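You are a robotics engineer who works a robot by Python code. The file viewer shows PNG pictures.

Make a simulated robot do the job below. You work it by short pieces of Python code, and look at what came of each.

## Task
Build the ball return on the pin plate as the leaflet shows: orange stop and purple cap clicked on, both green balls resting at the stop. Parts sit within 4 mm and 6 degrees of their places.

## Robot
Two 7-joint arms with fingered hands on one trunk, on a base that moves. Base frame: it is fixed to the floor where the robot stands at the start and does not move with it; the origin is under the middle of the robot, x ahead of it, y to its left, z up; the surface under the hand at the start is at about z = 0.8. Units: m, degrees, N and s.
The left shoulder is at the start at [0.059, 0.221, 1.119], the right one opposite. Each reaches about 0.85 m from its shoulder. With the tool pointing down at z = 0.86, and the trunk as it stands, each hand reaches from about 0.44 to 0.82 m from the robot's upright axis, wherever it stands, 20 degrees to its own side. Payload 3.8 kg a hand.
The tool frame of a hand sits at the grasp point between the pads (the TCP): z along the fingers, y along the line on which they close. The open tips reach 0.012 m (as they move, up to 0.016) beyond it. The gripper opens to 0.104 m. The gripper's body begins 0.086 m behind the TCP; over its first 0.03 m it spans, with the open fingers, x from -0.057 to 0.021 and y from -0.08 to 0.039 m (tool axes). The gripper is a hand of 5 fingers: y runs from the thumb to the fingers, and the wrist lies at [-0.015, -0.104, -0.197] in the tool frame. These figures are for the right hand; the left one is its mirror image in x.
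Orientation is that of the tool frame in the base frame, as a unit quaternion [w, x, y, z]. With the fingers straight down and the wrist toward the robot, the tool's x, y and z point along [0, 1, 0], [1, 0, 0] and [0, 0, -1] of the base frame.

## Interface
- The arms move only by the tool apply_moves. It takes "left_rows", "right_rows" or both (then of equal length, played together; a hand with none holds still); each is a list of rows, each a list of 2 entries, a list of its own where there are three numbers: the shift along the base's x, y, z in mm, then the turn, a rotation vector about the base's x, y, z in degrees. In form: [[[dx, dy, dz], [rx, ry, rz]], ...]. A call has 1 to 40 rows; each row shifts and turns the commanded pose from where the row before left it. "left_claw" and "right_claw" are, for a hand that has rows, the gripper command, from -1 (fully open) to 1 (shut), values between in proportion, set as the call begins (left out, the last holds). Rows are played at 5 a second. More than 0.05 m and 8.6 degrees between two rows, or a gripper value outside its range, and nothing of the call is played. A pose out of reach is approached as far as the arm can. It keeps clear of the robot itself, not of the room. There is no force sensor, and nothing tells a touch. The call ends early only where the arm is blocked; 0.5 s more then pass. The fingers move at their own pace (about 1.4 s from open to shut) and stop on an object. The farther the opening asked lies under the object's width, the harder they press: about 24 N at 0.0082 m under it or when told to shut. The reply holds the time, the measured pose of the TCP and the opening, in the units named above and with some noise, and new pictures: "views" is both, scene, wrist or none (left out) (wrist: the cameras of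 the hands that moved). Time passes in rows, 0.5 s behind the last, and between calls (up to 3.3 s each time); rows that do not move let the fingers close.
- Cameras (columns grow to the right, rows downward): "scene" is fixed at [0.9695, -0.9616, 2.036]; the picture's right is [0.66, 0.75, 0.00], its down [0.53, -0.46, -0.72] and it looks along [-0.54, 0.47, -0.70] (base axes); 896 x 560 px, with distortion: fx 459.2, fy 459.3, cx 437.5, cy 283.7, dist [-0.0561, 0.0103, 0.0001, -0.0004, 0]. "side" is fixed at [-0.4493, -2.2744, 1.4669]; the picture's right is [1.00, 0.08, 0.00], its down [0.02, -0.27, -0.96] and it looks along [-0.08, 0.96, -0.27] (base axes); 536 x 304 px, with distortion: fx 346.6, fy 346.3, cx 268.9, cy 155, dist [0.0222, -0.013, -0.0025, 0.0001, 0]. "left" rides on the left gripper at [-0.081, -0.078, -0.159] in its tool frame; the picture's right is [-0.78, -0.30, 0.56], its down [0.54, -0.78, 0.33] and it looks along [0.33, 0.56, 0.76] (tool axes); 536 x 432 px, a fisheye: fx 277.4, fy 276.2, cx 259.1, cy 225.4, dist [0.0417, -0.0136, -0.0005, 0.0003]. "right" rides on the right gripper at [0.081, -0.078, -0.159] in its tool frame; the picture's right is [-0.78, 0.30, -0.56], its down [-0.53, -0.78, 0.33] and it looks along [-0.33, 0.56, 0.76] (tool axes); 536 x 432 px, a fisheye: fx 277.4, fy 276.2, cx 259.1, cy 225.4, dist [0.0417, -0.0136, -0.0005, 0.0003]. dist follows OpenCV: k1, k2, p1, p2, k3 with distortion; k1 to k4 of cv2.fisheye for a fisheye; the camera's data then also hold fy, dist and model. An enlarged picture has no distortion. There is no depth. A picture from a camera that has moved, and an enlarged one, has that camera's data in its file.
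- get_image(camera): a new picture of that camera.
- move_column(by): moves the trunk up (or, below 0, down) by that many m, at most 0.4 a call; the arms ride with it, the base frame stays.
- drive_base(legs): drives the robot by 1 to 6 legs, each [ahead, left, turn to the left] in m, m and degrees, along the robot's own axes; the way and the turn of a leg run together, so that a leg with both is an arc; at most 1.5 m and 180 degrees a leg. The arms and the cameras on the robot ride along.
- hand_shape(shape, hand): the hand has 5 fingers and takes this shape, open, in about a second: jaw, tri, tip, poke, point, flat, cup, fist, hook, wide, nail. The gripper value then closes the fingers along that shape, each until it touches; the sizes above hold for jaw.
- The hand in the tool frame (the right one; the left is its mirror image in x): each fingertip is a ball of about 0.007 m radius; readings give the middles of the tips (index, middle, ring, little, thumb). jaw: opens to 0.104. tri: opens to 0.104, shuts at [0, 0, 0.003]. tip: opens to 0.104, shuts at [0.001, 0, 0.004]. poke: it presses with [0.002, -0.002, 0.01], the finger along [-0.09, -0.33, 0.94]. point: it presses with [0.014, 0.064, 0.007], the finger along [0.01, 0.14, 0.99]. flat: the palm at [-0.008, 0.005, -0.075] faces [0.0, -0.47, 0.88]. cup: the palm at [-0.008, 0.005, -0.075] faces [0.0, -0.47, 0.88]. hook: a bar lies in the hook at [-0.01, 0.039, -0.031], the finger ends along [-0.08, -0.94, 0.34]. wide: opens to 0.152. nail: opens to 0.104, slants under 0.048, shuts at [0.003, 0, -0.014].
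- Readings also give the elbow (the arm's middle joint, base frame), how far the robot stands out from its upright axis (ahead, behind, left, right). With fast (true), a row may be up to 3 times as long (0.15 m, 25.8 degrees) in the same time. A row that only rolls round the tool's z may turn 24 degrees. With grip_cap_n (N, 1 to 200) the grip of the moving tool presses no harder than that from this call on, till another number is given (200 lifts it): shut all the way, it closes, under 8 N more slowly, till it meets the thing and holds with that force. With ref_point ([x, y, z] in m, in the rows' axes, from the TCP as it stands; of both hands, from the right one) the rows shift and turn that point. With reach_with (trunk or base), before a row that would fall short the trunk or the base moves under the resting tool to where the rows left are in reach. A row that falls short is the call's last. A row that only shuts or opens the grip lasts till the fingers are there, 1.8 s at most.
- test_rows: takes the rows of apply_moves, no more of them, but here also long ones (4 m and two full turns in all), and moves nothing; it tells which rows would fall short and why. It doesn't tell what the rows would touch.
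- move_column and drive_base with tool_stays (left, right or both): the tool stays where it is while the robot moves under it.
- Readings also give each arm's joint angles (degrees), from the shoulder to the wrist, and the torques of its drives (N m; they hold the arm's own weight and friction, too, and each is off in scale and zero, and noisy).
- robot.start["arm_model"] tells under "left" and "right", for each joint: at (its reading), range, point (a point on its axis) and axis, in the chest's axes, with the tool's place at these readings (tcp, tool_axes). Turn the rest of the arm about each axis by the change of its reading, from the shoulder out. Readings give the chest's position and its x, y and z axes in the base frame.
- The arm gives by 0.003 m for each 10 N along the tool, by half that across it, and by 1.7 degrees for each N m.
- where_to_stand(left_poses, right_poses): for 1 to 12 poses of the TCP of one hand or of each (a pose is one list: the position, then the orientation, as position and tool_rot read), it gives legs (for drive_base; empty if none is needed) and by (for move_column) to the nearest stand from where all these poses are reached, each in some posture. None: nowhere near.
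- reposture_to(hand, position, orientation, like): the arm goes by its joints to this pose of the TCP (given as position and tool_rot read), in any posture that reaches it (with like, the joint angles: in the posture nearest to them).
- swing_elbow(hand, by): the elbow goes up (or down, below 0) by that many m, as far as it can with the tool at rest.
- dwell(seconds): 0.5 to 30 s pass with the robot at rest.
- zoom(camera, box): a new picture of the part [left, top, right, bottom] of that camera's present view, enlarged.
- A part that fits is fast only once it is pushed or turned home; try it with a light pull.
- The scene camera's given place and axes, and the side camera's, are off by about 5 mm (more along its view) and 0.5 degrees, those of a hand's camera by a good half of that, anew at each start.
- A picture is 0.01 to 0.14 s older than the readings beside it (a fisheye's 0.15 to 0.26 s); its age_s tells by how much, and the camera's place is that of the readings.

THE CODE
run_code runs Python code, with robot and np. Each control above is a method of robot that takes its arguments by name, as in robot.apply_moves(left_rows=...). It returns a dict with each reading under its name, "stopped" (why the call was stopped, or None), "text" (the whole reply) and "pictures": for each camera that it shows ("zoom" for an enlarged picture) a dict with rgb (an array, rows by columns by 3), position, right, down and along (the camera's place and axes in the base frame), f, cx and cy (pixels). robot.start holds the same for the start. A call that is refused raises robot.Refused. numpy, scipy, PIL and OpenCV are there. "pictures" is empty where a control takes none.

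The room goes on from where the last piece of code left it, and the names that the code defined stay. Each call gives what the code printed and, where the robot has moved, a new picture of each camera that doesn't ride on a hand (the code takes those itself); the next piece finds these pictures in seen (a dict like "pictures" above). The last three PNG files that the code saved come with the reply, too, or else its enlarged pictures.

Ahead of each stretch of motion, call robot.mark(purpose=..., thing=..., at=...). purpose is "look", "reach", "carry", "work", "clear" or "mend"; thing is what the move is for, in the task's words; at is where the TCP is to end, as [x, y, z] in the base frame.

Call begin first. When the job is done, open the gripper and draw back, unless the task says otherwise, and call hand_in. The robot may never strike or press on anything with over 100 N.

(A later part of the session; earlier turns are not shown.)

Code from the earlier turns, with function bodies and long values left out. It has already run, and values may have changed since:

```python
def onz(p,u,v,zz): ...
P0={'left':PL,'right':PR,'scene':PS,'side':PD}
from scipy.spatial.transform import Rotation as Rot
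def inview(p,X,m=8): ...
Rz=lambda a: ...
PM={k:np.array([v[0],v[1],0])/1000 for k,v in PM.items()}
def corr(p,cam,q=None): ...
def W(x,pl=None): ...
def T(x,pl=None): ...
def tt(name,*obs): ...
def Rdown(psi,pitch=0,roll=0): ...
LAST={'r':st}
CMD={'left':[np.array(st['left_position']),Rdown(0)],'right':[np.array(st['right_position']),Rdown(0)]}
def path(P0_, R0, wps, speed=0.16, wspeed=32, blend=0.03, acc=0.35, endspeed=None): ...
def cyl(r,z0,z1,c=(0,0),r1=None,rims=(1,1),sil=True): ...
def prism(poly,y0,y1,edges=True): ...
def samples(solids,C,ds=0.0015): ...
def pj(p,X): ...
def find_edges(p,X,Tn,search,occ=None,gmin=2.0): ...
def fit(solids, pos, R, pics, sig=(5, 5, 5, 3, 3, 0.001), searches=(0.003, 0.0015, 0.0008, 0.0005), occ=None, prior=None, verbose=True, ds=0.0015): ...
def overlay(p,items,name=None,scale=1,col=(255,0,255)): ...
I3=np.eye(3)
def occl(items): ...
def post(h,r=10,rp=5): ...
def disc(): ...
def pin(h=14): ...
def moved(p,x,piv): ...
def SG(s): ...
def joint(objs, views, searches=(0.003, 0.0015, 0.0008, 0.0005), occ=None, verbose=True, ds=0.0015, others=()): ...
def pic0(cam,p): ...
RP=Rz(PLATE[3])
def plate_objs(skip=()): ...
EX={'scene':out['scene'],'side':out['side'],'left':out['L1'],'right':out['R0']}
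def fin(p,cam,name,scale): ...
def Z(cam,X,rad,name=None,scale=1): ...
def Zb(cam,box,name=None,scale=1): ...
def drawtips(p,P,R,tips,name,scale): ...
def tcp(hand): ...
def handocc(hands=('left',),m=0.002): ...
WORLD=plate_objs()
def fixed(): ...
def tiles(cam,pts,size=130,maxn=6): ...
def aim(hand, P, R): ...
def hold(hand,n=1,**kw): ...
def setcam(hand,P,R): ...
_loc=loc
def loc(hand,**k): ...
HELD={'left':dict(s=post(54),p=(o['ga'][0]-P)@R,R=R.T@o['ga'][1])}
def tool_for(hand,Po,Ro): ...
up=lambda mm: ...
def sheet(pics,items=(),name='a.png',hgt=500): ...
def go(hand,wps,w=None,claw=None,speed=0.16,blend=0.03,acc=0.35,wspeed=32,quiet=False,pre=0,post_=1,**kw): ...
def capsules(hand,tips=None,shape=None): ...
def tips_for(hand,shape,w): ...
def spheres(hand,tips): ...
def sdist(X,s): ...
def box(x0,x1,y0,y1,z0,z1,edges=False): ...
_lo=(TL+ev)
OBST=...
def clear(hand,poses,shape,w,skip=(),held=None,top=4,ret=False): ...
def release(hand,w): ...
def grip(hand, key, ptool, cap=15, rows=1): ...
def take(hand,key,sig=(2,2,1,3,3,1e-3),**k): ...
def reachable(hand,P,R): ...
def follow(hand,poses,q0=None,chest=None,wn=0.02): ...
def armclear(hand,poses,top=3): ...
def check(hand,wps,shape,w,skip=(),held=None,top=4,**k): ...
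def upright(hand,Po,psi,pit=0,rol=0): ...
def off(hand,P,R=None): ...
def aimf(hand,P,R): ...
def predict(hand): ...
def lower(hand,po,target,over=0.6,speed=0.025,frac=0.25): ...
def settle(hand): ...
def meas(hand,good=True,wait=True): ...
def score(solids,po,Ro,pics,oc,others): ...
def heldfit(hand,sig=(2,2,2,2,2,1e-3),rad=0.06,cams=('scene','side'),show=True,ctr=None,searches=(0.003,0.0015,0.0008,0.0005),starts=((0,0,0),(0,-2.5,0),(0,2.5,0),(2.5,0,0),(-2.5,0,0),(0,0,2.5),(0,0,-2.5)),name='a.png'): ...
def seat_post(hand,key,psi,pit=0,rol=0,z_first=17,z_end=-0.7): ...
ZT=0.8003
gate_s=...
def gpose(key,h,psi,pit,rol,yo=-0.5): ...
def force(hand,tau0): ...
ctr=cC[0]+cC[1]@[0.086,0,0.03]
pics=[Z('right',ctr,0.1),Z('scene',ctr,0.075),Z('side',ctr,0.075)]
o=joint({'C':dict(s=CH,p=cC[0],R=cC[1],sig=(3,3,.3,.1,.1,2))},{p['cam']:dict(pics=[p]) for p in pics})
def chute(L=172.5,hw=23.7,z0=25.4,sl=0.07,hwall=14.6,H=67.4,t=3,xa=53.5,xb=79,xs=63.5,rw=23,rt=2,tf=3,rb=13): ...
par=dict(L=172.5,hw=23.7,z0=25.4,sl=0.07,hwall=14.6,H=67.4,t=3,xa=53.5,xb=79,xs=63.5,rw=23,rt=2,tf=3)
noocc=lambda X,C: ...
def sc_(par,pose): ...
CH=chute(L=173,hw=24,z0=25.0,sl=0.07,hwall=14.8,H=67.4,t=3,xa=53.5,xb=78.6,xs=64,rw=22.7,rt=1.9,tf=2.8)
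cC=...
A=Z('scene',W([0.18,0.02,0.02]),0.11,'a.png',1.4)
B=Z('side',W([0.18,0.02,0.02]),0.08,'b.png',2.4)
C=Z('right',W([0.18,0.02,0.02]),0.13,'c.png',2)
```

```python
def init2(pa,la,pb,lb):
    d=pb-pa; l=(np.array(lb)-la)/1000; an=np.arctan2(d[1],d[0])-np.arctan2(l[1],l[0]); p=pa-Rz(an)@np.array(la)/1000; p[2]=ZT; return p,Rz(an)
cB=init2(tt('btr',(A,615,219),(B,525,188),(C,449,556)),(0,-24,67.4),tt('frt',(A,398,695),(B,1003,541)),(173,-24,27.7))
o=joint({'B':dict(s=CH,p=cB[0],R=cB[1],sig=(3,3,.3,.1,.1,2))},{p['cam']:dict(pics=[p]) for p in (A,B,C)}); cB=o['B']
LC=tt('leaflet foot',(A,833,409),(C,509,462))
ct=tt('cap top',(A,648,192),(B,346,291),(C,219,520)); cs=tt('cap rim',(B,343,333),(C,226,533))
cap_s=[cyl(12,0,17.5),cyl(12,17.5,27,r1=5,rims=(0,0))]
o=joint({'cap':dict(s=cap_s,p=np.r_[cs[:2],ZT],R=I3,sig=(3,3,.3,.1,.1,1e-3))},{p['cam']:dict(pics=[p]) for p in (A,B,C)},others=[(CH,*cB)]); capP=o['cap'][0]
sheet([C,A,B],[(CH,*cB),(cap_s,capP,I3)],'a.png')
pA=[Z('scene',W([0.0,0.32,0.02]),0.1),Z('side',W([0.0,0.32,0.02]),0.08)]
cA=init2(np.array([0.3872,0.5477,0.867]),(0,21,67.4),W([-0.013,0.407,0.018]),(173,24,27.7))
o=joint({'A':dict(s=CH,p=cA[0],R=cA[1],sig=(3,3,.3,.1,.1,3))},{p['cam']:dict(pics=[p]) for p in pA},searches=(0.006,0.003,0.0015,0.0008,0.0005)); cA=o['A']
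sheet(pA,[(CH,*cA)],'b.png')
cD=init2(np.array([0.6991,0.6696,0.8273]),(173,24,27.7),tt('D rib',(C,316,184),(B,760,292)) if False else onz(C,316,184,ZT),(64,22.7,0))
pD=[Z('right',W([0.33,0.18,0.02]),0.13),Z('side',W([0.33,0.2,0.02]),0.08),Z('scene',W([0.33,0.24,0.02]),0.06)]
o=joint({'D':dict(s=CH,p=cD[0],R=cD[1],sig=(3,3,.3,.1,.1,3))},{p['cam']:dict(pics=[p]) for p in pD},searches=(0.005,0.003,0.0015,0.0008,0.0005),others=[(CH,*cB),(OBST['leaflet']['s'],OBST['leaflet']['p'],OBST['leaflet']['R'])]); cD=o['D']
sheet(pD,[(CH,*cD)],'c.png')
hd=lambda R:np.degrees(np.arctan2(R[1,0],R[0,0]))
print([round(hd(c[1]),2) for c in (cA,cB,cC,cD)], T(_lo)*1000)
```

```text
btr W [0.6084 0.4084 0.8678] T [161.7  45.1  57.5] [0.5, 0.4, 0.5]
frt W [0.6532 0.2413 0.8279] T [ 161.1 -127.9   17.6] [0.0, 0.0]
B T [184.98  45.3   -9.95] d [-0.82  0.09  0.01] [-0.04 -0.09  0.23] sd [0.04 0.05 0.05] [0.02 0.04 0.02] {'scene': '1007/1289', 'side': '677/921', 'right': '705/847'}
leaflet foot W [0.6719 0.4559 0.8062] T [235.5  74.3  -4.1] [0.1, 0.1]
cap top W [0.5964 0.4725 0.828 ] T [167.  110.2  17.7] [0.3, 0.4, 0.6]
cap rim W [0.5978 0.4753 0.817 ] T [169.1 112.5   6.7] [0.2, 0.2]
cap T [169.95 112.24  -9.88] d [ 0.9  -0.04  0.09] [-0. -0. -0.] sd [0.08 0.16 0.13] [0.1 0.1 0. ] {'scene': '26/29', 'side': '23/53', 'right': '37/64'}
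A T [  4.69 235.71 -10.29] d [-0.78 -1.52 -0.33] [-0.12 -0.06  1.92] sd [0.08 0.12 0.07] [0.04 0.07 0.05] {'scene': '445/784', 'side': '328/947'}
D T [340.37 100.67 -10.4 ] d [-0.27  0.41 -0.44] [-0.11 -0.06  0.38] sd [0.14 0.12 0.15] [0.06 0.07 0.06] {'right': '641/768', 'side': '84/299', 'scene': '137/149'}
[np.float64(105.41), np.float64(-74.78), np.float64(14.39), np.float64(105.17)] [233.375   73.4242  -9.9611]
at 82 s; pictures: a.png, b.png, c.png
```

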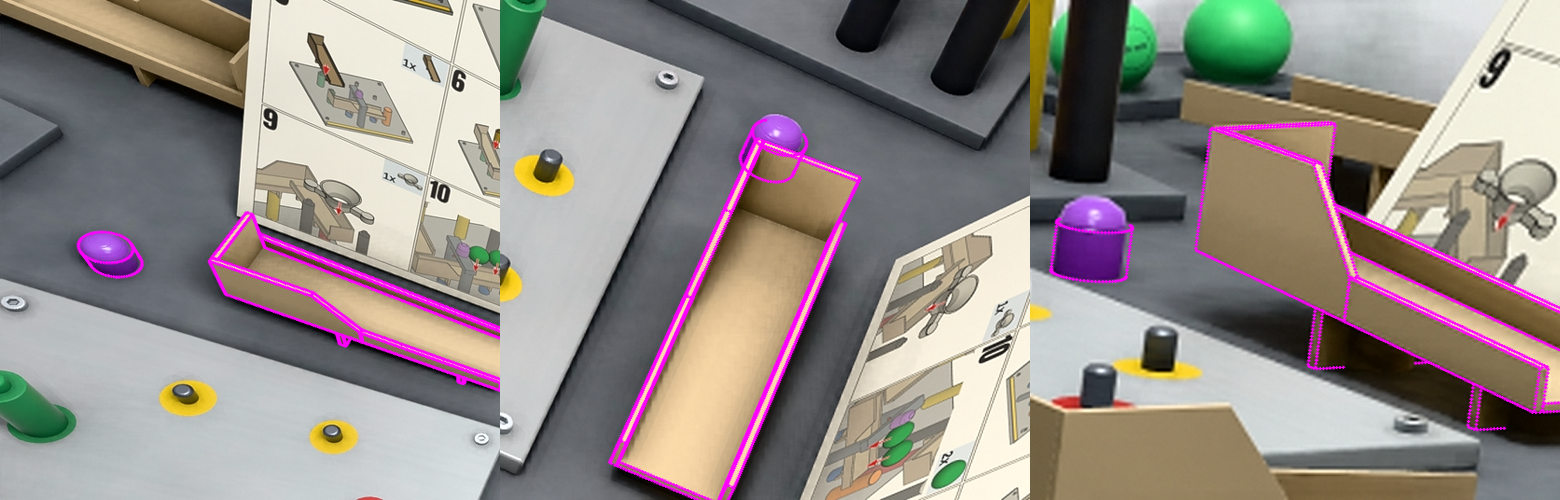

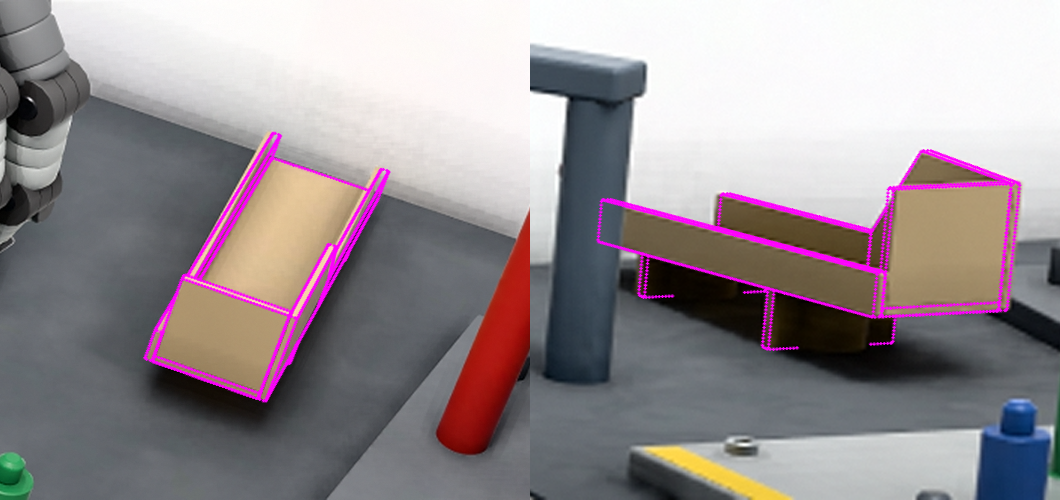

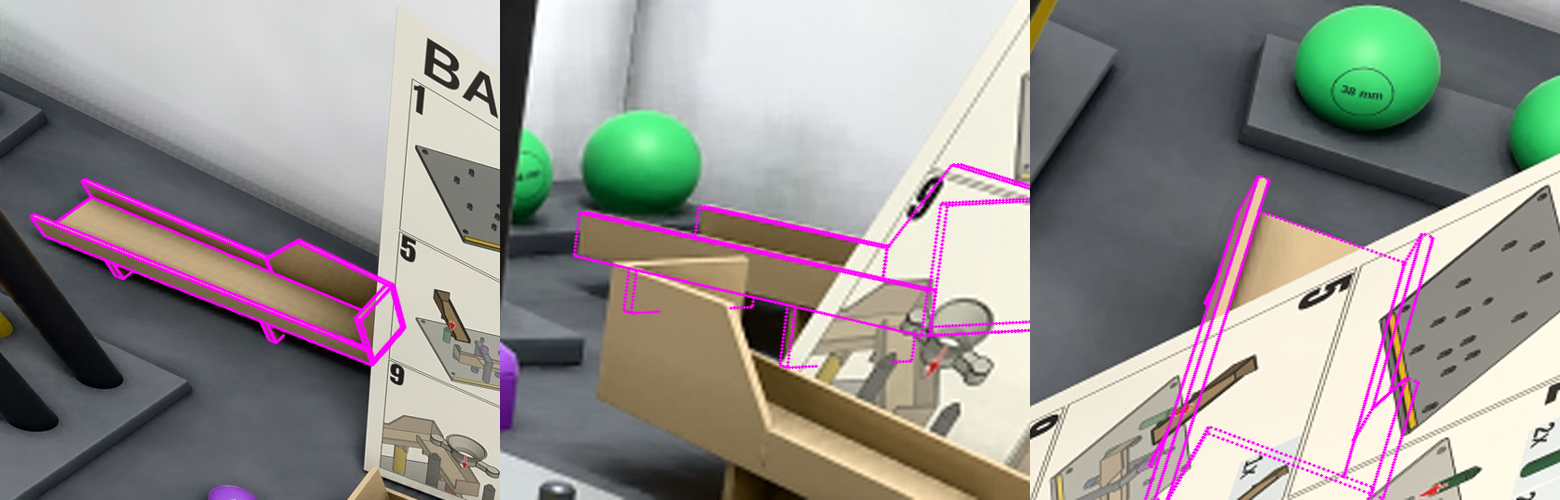

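```python
OBST.pop('chuteA'); OBST.pop('cap')
for k,c in (('cA',cA),('cB',cB),('cC',cC),('cD',cD)): WORLD[k]=dict(s=CH,p=np.r_[c[0][:2],ZT],R=Rz(np.radians(hd(c[1]))),ds=0.003)
cap_s=[cyl(11,0,17.5),cyl(11,17.5,27,r1=5,rims=(0,0))]
OBST['cap']=dict(s=cap_s,p=np.r_[capP[:2],ZT],R=I3)
def chute_grasp(o,x,psi_near,hand='left',zc=None):
    h=hd(o['R']); psi=min([h+90,h-90,h+270,h-270],key=lambda a_:abs(a_-psi_near)); Rg=Rdown(psi)
    zc=25-0.07*x+7.6 if zc is None else zc
    return o['p']+o['R']@np.array([x,0,zc])/1000-Rg@np.array([0,-0.001,0.003]),Rg
Pc,Rc=CMD['left']; Pg,Rg=chute_grasp(WORLD['cB'],88,15); tg=aimf('left',Pg,Rg)
wps=[(Pc+up(40),Rc),(W([0.08,-0.06,0.11]),Rdown(5)),(tg[0]+up(50),tg[1]),tg]
check('left',wps,'tri',0.064,blend=0.04,top=8)
Pp=W([-0.085,0.109-0.088,0.0245+0.029]); print(reachable('left',Pp,Rg),reachable('left',Pp+up(60),Rg)); armclear('left',path(Pc,Rc,[(Pp,Rg),(Pp+up(60),Rg)]))
```

```text
clear: hand-cB 7.3 @0.96 [0, -39, 2]; hand-plate 7.6 @1.00 [0, -39, 2]; hand-leaflet 9.2 @1.00 [14, 51, -9]; hand-table 16.8 @1.00 [9, 39, 4]; hand-STOP 19.2 @0.00 [-9, 39, 3]; hand-B1 31.3 @0.00 [0, -39, 2]; hand-pin_r2 37.4 @0.00 [9, 39, 4]; hand-pin_y1 43.1 @1.00 [0, -46, -16]
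arm: [(106, 'cB'), (116, 'wall'), (127, 'G2')] end q [ 44.  26. -29.  56.  21. -54.  27.] elbowT [-230.   77.  250.] max err 0.0000 min margin 17
14 rows: every row is in reach
every row is in reach every row is in reach
arm: [(107, 'wall'), (158, 'STOP'), (168, 'gate0')] end q [-21.  52.   9. 136.  25. -76.  47.] elbowT [-432.  253.  262.] max err 0.0000 min margin 8
at 82 s; pictures: scene, side
```

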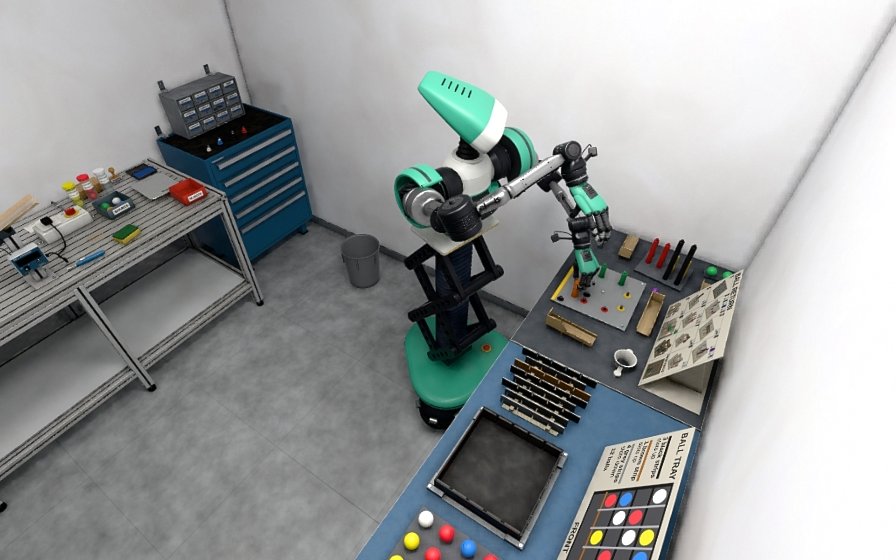

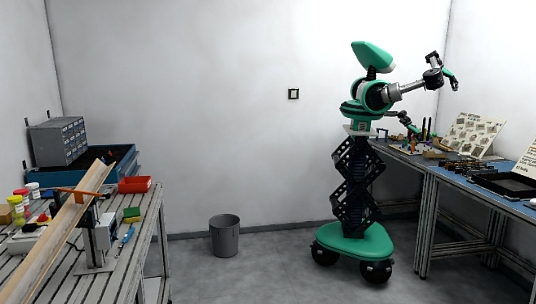

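```python
release('left',0.040); THING='chute for the blue posts'
robot.mark(purpose='reach',thing=THING,at=Pg.tolist())
go('left',wps,w=0.062,blend=0.04,acc=0.25,post_=0)
P,R=meas('left'); e=(Pg-P)@R*1000; print('err in tool',e.round(1),LAST['r']['left_fingertips'])
sheet([Z('left',P,0.1),Z('scene',P,0.08),Z('side',P,0.08)],[(CH,WORLD['cB']['p'],WORLD['cB']['R'])])
```

```text
t 87.0 stopped None | P [0.654  0.329  0.8283] T [184.9 -43.5  18. ] yaw 15.1 | meas-cmd mm [ 0.4 -0.7 -0. ] deg [-0.38 -0.07 -0.03] | grip 0.0602
  q [43.2, 24.3, -25.3, 55.7, 19.4, -54.5, 25.3] tau [15.56, 3.58, 3.61, 6.47, -0.31, 0.81, 0.02] elbowT [-233.   69.  249.] chest [-0.0145, -0.0001, 1.249]
loc left T [186.16 -43.6   19.13] true-cmd [ 1.65 -0.5   1.04] [-0.03 -0.08  0.13] true-read [ 1.35 -0.12  0.89] step [-0.15 -0.81  0.38] [ 0.02 -0.05  0.05] 3 tiles
err in tool [ 0.9 -0.2 -0.4] [[-0.0086, 0.0375, 0.0037], [0.0095, 0.0382, 0.004], [0.0242, -0.0076, -0.0555], [0.0358, -0.0077, -0.0619], [-0.0004, -0.0386, 0.0028]]
at 88 s; pictures: scene, side, a.png
```

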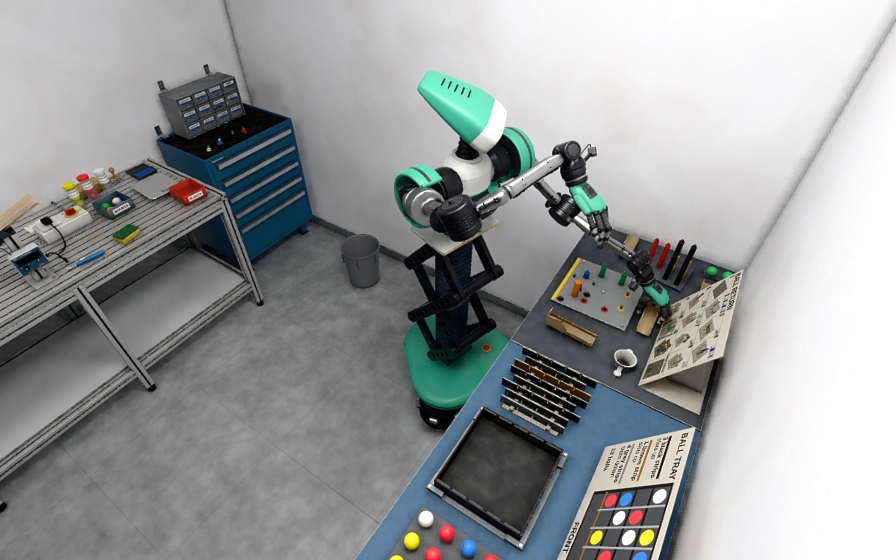

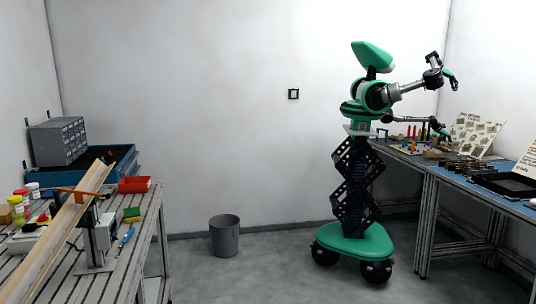

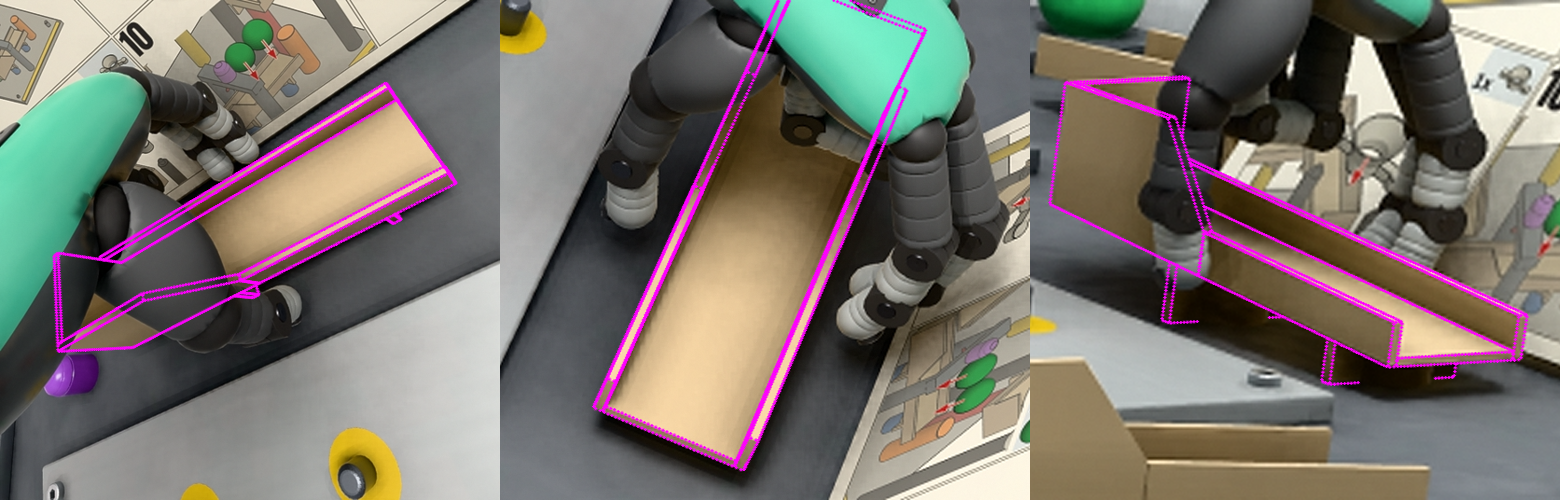

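```python
r=hold('left',1,claw=1,grip_cap_n=15); LAST['r']=robot.dwell(seconds=1.5); print(LAST['r']['left_fingertips'],LAST['r']['left_grip_width'])
po,Ro=take('left','cB',sig=(2,2,1,2,2,2),rad=0.1,starts=((0,0,0),(0,-2,0),(0,2,0)))
def chute_place(k):
    o,h,z_={'blue':((-0.085,0.109),-90,24.5),'green':((0.109,0.085),180,54),'yellow':((0.085,-0.109),90,83.6),'red':((-0.109,-0.085),0,113.2)}[k]
    return W([o[0],o[1],z_/1000]),RP@Rz(np.radians(h))
Po_,Ro_=chute_place('blue'); Pc,Rc=CMD['left']
tgt=aimf('left',*tool_for('left',Po_+up(17)+RP@[0,0.005,0],Ro_))
wps=[(Pc+up(45),Rc),(Pc+up(100)+RP@[-0.02,0.005,0],Rc),(tgt[0]+up(50)+RP@[0.02,0,0],tgt[1]),tgt]
check('left',wps,'tri',0.046,held=HELD['left'],blend=0.035,top=8)
```

```text
t 89.0 stopped None | P [0.6534 0.3291 0.8298] T [184.3 -43.2  19.5] yaw 15.3 | meas-cmd mm [-0.2 -0.6  1.5] deg [-0.29 -0.14  0.13] | grip 0.0404
  q [43.2, 24.4, -25.3, 55.8, 19.3, -54.5, 25.3] tau [16.18, 3.18, 3.82, 5.65, -0.18, 0.55, -0.11] elbowT [-234.   73.  247.] chest [-0.0146, -0.0001, 1.249]
[[-0.0092, 0.0276, 0.0043], [0.008, 0.028, 0.0038], [0.0248, -0.0043, -0.0662], [0.0361, -0.0052, -0.0703], [-0.0003, -0.0304, 0.0037]] 0.0403
loc left T [186.29 -43.63  19.5 ] true-cmd [ 1.79 -0.49  1.42] [ 0.02 -0.11  0.09] true-read [ 2.09 -0.01  0.07] step [ 0.15 -0.21  0.16] [ 0.06 -0.03 -0.03] 2 tiles
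held T [184.68  45.68  -9.42] d [0.01 0.   0.03] [ 0.02 -0.01 -0.  ] sd [0.09 0.07 0.12] [0.06 0.09 0.03] {'left': '463/544', 'scene': '574/821', 'side': '340/770'}
held in tool [89.29 -1.63 29.  ] tilt(T) [-0.2  -0.19] yawT -90.10 score 1491/2181
clear: part-table -1.4 @0.00 [-67, -7, 29]; part-B1 5.2 @1.00 [-57, -2, 29]; part-B2 5.2 @1.00 [23, -2, 29]; part-STOP 6.3 @0.96 [-84, -6, 14]; hand-plate 11.3 @0.00 [0, -30, 2]; hand-table 16.8 @0.00 [9, 30, 4]; hand-leaflet 17.1 @0.00 [14, 42, -9]; part-plate 18.5 @0.00 [-84, -26, 9]
arm: [(97, 'wall'), (127, 'G2'), (134, 'G1')] end q [-23.  55.   3. 131.  21. -67.  52.] elbowT [-433.  261.  275.] max err 0.0000 min margin 12
15 rows: every row is in reach
at 91 s; pictures: scene, side, a.png
```

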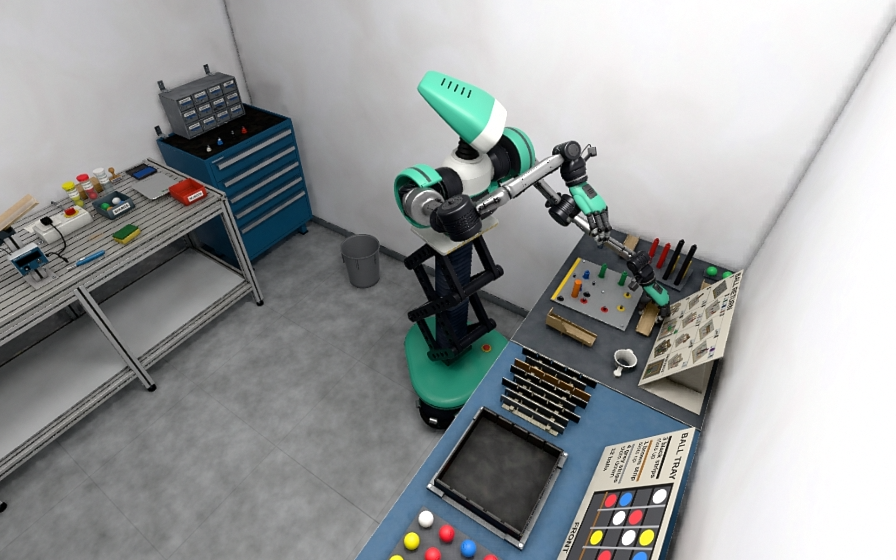

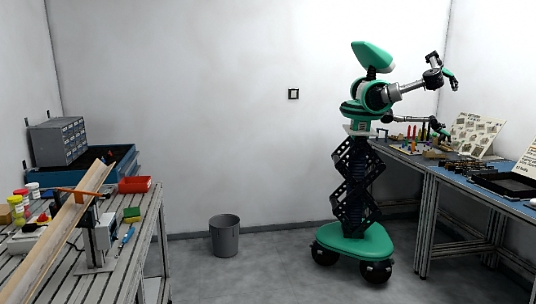

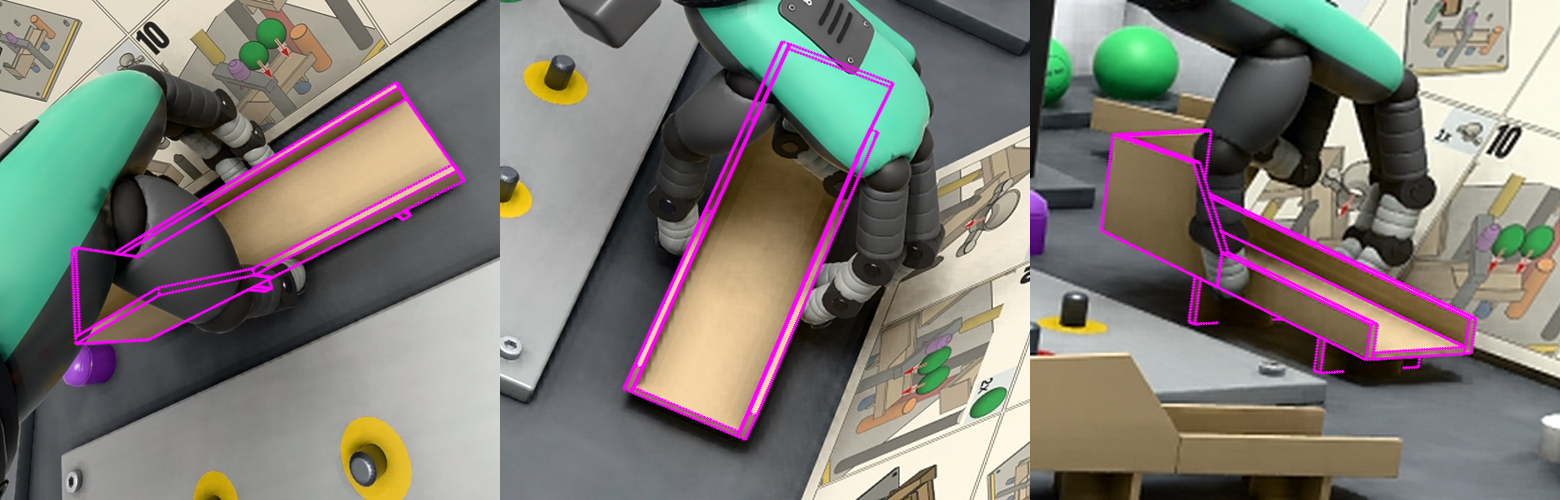

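```python
tgt=aimf('left',*tool_for('left',Po_+up(28)+RP@[0,0.006,0],Ro_))
wps=[(Pc+up(45),Rc),(Pc+up(105)+RP@[-0.02,0.005,0],Rc),(tgt[0]+up(45)+RP@[0.015,0,0],tgt[1]),tgt]
clear('left',path(Pc,Rc,wps,blend=0.035)[3:],'tri',0.046,held=HELD['left'],top=6)
robot.mark(purpose='carry',thing=THING,at=tgt[0].tolist())
go('left',wps,blend=0.035,speed=0.13,acc=0.25,post_=0)
P,R=meas('left'); po,Ro=heldfit('left',sig=(2,2,2,3,3,3),rad=0.1,searches=(0.005,0.003,0.0015,0.0008,0.0005))
def socks(po,Ro,k):
    Pt_,Rt_=chute_place(k); print('sockets off',[(((po+Ro@[x,0,0])-(Pt_+Rt_@[x,0,0]))@RP*1000).round(1) for x in (0.064,0.144)],'rot',np.degrees(Rot.from_matrix(Ro@Rt_.T).as_rotvec()@RP).round(2))
socks(po,Ro,'blue')
```

```text
clear: part-STOP 7.4 @0.97 [-84, -2, 17]; part-B1 16.1 @1.00 [-57, -2, 29]; part-B2 16.1 @1.00 [23, -2, 29]; part-G2 24.3 @1.00 [60, 22, 6]; hand-G2 39.7 @1.00 [14, 42, -9]; part-pin_k1 40.4 @1.00 [-57, 21, 29]
t 94.4 stopped None | P [0.3741 0.3249 0.8907] T [-86.3  26.1  80.4] yaw 15.3 | meas-cmd mm [-1.9 -0.1  0.6] deg [-0.14  0.01 -0.04] | grip 0.0408
  q [-22.9, 48.2, 6.7, 132.5, 21.3, -70.7, 44.5] tau [4.7, 6.03, 6.09, 5.46, -0.6, 0.69, -0.06] elbowT [-448.  245.  253.] chest [-0.0148, 0.0001, 1.2493]
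loc left T [-83.6   25.49  81.73] true-cmd [0.83 0.08 1.88] [-0.01 -0.01 -0.1 ] true-read [2.62 0.15 1.1 ] step [ 0.23 -0.36  0.53] [ 0.05 -0.19 -0.13] 6 tiles
held T [-84.92 114.77  50.93] d [ 0.01  0.01 -0.01] [-0.   -0.01 -0.  ] sd [0.11 0.07 0.12] [0.06 0.09 0.04] {'left': '503/541', 'scene': '473/555', 'side': '385/727'}
held in tool [89.35 -1.38 30.59] tilt(T) [0.09 0.78] yawT -90.27 score 1375/1897
sockets off [array([-0.2,  5.8, 27.3]), array([-0.6,  5.8, 28.4])] rot [-0.79  0.09 -0.27]
at 95 s; pictures: scene, side, a.png
```

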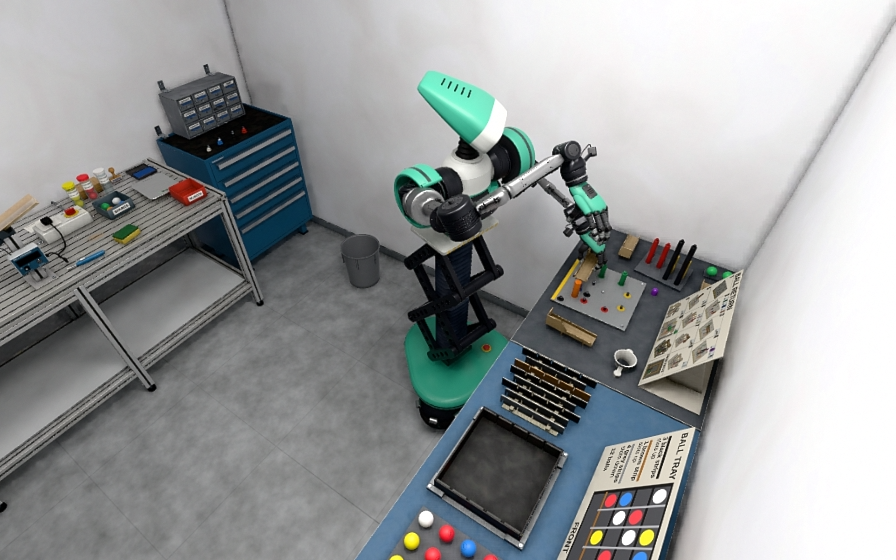

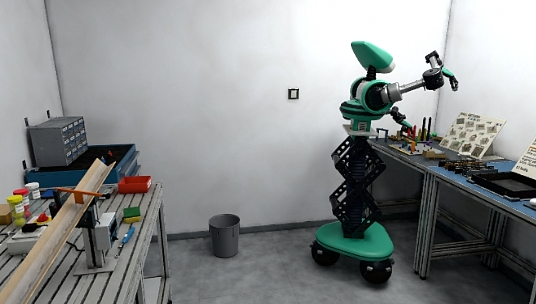

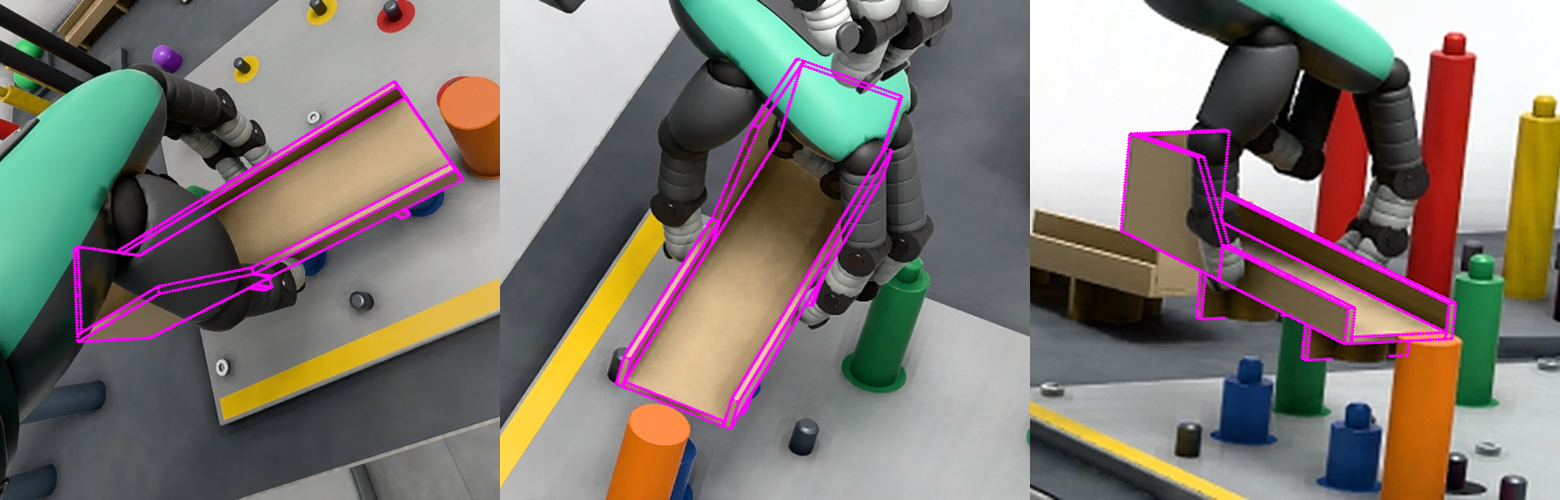

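```python
HOLDING={'left':True,'right':False}
def loc(hand,**k):
    P,R=predict(hand)
    if HOLDING[hand]: h=HELD[hand]; k['others']=[(h['s'],P+R@h['p'],R@h['R'])]
    return _loc(hand,**k)
a1=aim('left',*tool_for('left',Po_+up(12)+RP@[0,0.0002,0],Ro_))
robot.mark(purpose='carry',thing=THING,at=(a1[0]-up(12)).tolist())
go('left',[a1],speed=0.03,acc=0.15,wspeed=12,post_=0)
P,R=meas('left'); po,Ro=heldfit('left',sig=(2,2,2,2,2,2),rad=0.1,starts=((0,0,0),)); socks(po,Ro,'blue')
```

```text
t 96.3 stopped None | P [0.3765 0.3195 0.8765] T [-85.4  20.2  66.2] yaw 15.8 | meas-cmd mm [-1.3  0.2  2. ] deg [-0.21  0.06  0.2 ] | grip 0.0408
  q [-21.1, 47.0, 2.6, 130.9, 17.5, -70.4, 45.8] tau [5.32, 5.7, 5.2, 5.47, -0.6, 0.67, -0.1] elbowT [-445.  239.  243.] chest [-0.0148, -0.0, 1.2493]
loc left T [-83.26  19.04  65.82] true-cmd [ 1.   -0.36  1.63] [-0.1   0.01  0.13] true-read [ 2.14 -0.58 -0.12] step [ 0.21 -0.69 -0.41] [-0.08 -0.04  0.2 ] 6 tiles
held T [-85.6  108.67  36.19] d [-0.02  0.    0.03] [0.01 0.02 0.01] sd [0.11 0.07 0.12] [0.06 0.09 0.04] {'left': '482/544', 'scene': '422/519', 'side': '406/653'}
held in tool [89.35 -1.65 30.52] tilt(T) [0.14 0.09] yawT -89.72 score 1297/1792
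sockets off [array([-0.3, -0.3, 11.8]), array([ 0.1, -0.3, 11.9])] rot [-0.09  0.14  0.28]
at 97 s; pictures: scene, side, a.png
```

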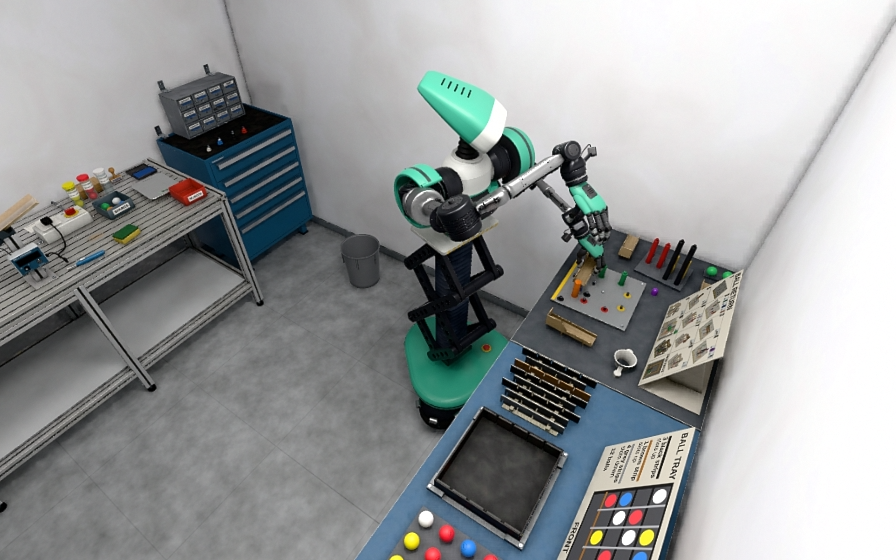

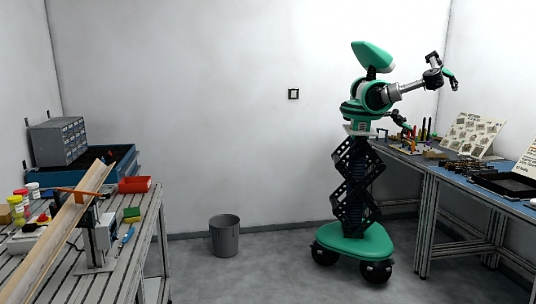

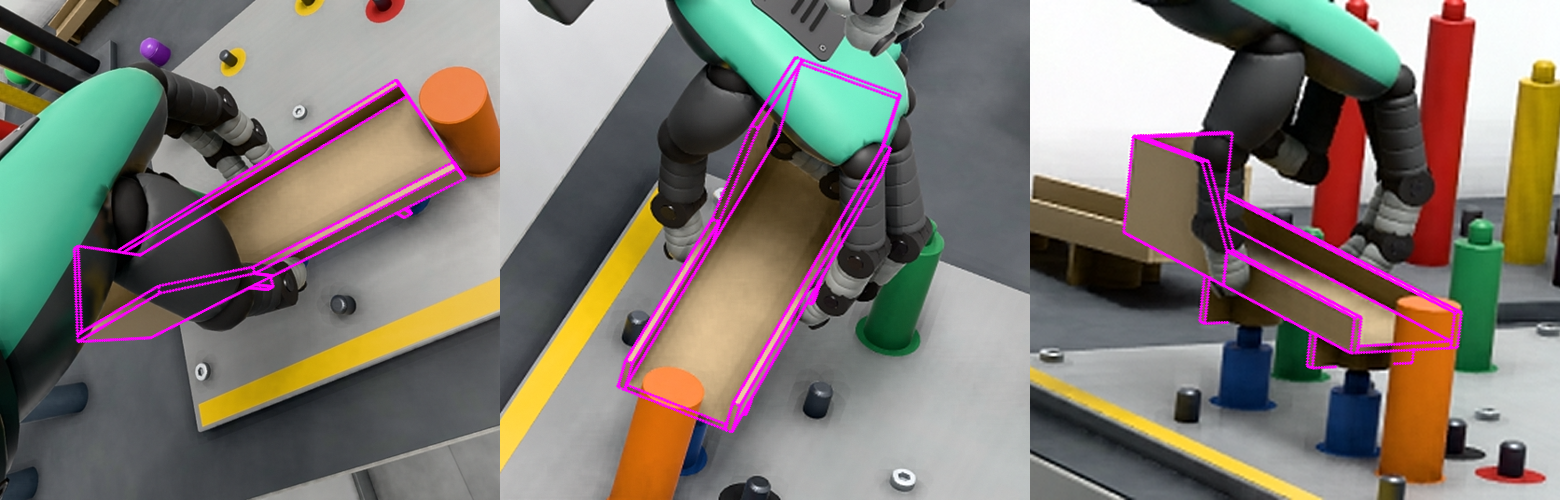

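```python
Pc,Rc=CMD['left']; go('left',[(Pc-up(13.3)+RP@[0,0.0003,0],Rc)],speed=0.02,acc=0.15,post_=0)
P,R=meas('left',good=False); po,Ro=heldfit('left',sig=(2,2,2,2,2,2),rad=0.1,starts=((0,0,0),)); socks(po,Ro,'blue')
```

```text
t 98.0 stopped None | P [0.377  0.3207 0.8643] T [-84.6  21.2  54. ] yaw 15.8 | meas-cmd mm [-0.8  1.1  3.1] deg [-0.12 -0.01  0.2 ] | grip 0.0408
  q [-21.2, 46.3, 1.5, 129.2, 16.1, -68.6, 45.7] tau [4.02, 5.72, 4.13, 4.62, -0.3, 0.48, -0.05] elbowT [-446.  236.  240.] chest [-0.0154, -0.0003, 1.2493]
loc left T [-82.52  19.87  53.72] true-cmd [1.58 0.34 2.83] [-0.14 -0.19  0.14] true-read [ 2.14 -0.79 -0.22] step [ 0.33 -0.13  0.2 ] [-0.07 -0.26  0.07] 6 tiles
held T [-84.76 109.59  24.53] d [0.01 0.01 0.01] [ 0.    0.   -0.01] sd [0.11 0.07 0.12] [0.06 0.1  0.04] {'left': '461/536', 'scene': '403/506', 'side': '360/617'}
held in tool [89.49 -1.63 29.92] tilt(T) [0.1  0.07] yawT -89.88 score 1241/1747
sockets off [array([0.4, 0.6, 0.1]), array([0.5, 0.6, 0.2])] rot [-0.07  0.1   0.12]
at 98 s; pictures: scene, side, a.png
```

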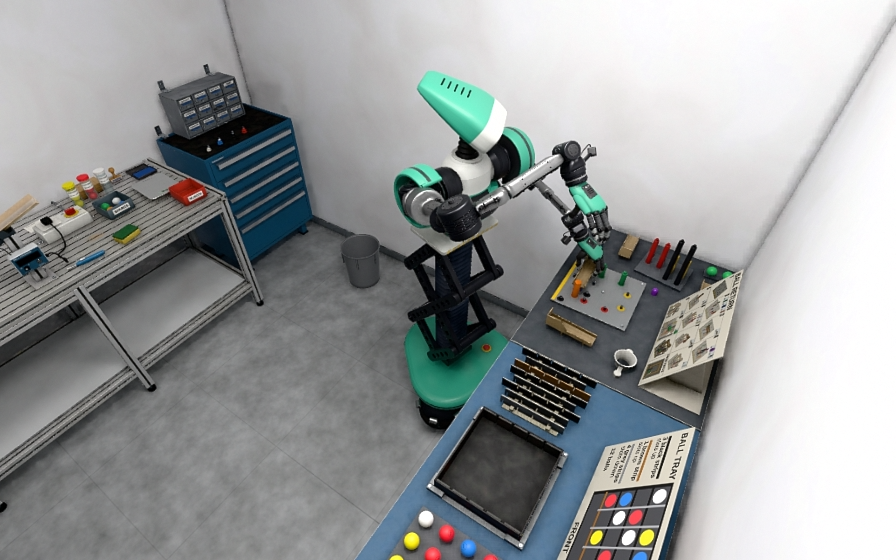

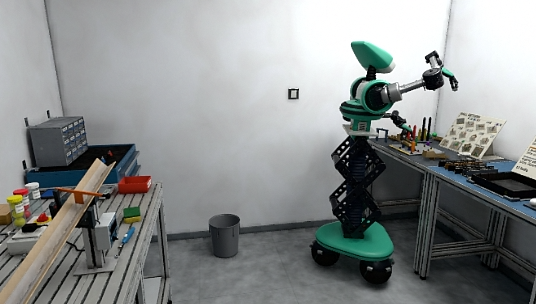

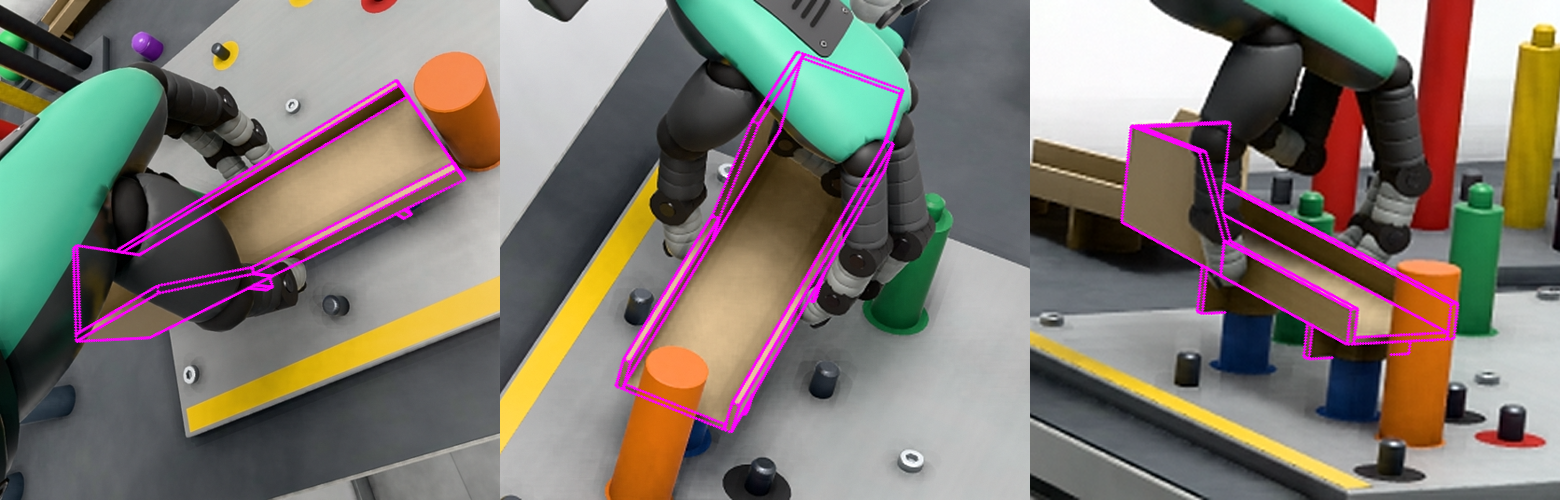

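```python
WORLD['CB']=dict(s=CH,p=po.copy(),R=Ro.copy(),ds=0.003)
g0=OBST['gate0']; ctr=g0['p']+up(55)
pics=[Z('scene',ctr,0.075),Z('side',ctr,0.075)]
if inview(corr(P0['left'],'left'),ctr): pics.append(Z('left',ctr,0.075))
o=joint({'g':dict(s=gate_s,p=g0['p'],R=g0['R'],sig=(3,3,.3,.1,.1,3))},{p['cam']:dict(pics=[p]) for p in pics},occ=handocc(('left','right')))
sheet(pics,[(gate_s,*o['g'])]); print(hd(o['g'][1]))
for nm,Pq,psi in [('grasp',g0['p']+up(101),47.4),('grasp',g0['p']+up(101),-132.6),('place',W([-0.085,0.022,0.101]),105.2),('place',W([-0.085,0.022,0.101]),-74.8),('place hi',W([-0.085,0.022,0.19]),105.2),('place hi',W([-0.085,0.022,0.19]),-74.8)]:
    print(nm,psi,reachable('left',Pq,Rdown(psi))); armclear('left',path(*CMD['left'],[(Pq,Rdown(psi))]))
```

```text
g T [-119.04  313.97   -9.61] d [2.21 6.79 0.39] [-0.02 -0.02  0.04] sd [0.16 0.58 0.14] [0.09 0.08 0.2 ] {'scene': '5/5', 'side': '198/491'}
137.4139262281704
grasp 47.4 every row is in reach
arm: [(105, 'CB'), (113, 'wall'), (140, 'gate0')] end q [-31.  26.  50. 118.  29. -72.  23.] elbowT [-533.  194.  218.] max err 0.0000 min margin 14
grasp -132.6 every row is in reach
arm: [(39, 'wall'), (105, 'CB'), (114, 'gate0')] end q [  19.   80.  -30.   63.  103. -108. -155.] elbowT [-335.  281.  381.] max err 0.0000 min margin 7
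place 105.2 every row is in reach
arm: [(105, 'CB'), (126, 'wall'), (152, 'cC')] end q [  12.  -18.    9.  114.  -62. -111.   70.] elbowT [-401.  -83.  166.] max err 0.0000 min margin 3
place -74.8 every row is in reach
arm: [(70, 'wall'), (105, 'CB'), (138, 'gate0')] end q [ -3.  70.  -4. 106. 101. -68. -66.] elbowT [-361.  277.  334.] max err 0.0000 min margin 15
place hi 105.2 every row is in reach
arm: [(106, 'CB'), (126, 'wall'), (151, 'table')] end q [  23.  -22.   11.  119.  -75. -114.   55.] elbowT [-361. -115.  191.] max err 0.0281 min margin 1
place hi -74.8 every row is in reach
arm: [(73, 'wall'), (106, 'CB'), (167, 'gate0')] end q [ -5.  76.   8. 111. 108. -74. -59.] elbowT [-357.  287.  368.] max err 0.0000 min margin 14
at 98 s; pictures: scene, side, a.png
```

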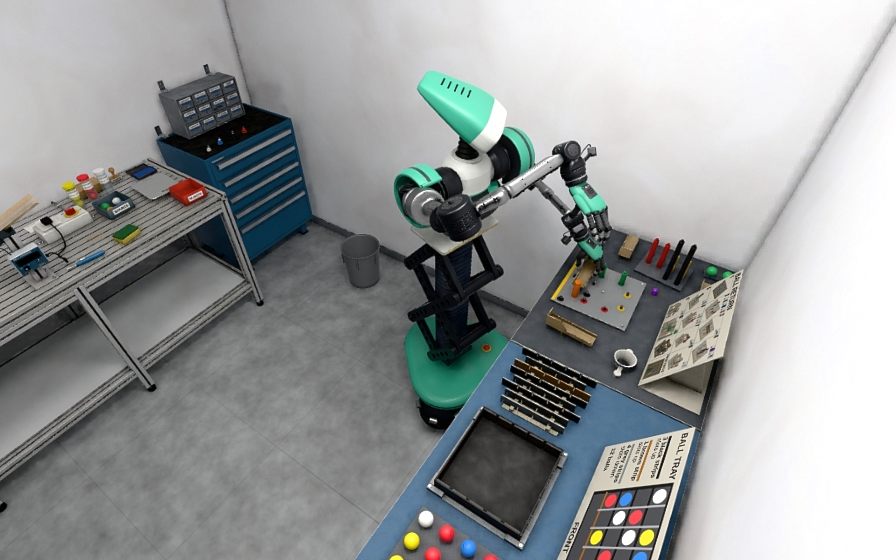

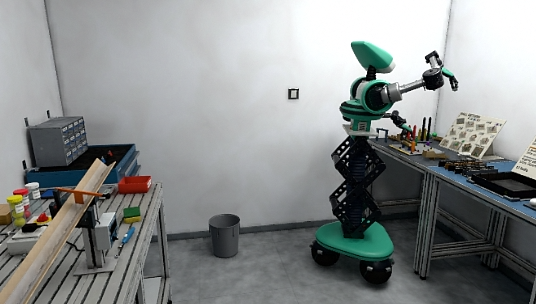

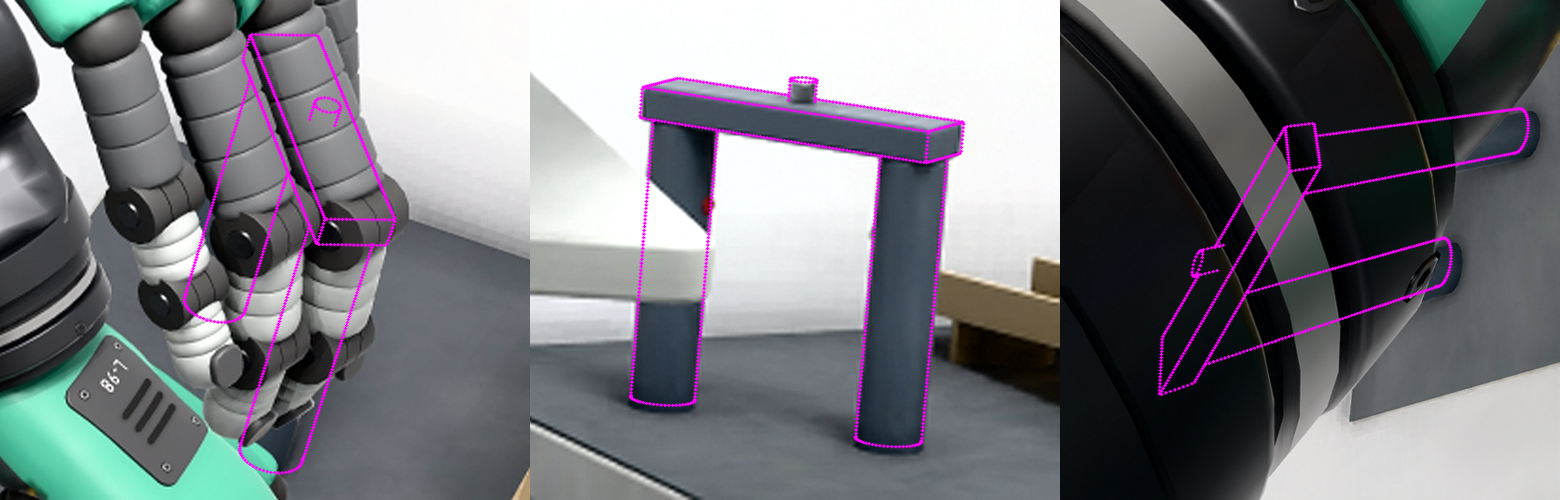

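```python
g0['p']=np.array([0.2649,0.5862,ZT])
Pc,Rc=CMD['left']; Rg=Rdown(47.4); Pg=g0['p']+up(98)-Rg@np.array([0,-0.001,0.003]); tg=aimf('left',Pg,Rg)
wps=[(Pc+up(50),Rc),(W([-0.11,0.15,0.15]),Rdown(32)),(tg[0]+up(50),tg[1]),(tg[0]+up(28),tg[1])]
if check('left',wps+[tg],'tri',0.060,blend=0.035,top=6):
    release('left',0.062); HOLDING['left']=False; THING='gate'
    robot.mark(purpose='reach',thing=THING,at=Pg.tolist())
    go('left',wps,blend=0.035,acc=0.25,post_=0)
    P,R=meas('left')
    pics=[Z('left',ctr,0.085),Z('scene',ctr,0.075),Z('side',ctr,0.075)]
    o=joint({'g':dict(s=gate_s,p=g0['p'],R=g0['R'],sig=(3,3,.3,.1,.1,3))},{p['cam']:dict(pics=[p]) for p in pics},occ=handocc(('left','right')))
    sheet(pics,[(gate_s,*o['g'])]); print(hd(o['g'][1])); overlay(pics[0],[(gate_s,*o['g'])],'b.png',2.2)
```

```text
clear: hand-CB 4.6 @0.00 [0, -37, 2]; hand-gate0 18.3 @0.96 [9, 37, 4]; hand-pin_p1 25.4 @0.00 [9, 37, 4]; hand-pin_p2 25.8 @0.00 [0, -37, 2]; hand-B2 30.8 @0.00 [9, 37, 4]; hand-G2 32.1 @0.00 [51, 16, -38]
arm: [(104, 'CB'), (107, 'wall'), (139, 'gate0')] end q [-29.  24.  50. 118.  28. -73.  21.] elbowT [-529.  184.  209.] max err 0.0000 min margin 6
15 rows: every row is in reach
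t 103.4 stopped None | P [0.2651 0.5852 0.9294] T [-123.1  305.8  119.1] yaw 47.3 | meas-cmd mm [-0.7  0.3  1.3] deg [-0.28 -0.15 -0.08] | grip 0.0616
  q [-40.2, 33.6, 52.6, 121.0, 35.5, -71.5, 31.3] tau [0.72, 6.97, 6.58, 4.96, -0.43, 0.72, -0.02] elbowT [-540.  230.  259.] chest [-0.0151, 0.0, 1.2498]
loc left T [-122.71  306.25  119.23] true-cmd [-0.41  0.84  1.44] [-0.29 -0.1  -0.15] true-read [ 0.19  0.61 -0.21] step [-0.36 -0.66 -0.08] [-0.16 -0.02 -0.17] 5 tiles
g T [-123.09  307.42   -9.73] d [-0.18  0.54  0.23] [-0.03 -0.01 -0.91] sd [0.08 0.19 0.17] [0.09 0.06 0.12] {'left': '159/293', 'scene': '15/28', 'side': '88/443'}
136.4556841310744
at 104 s; pictures: scene, side, a.png, b.png
```

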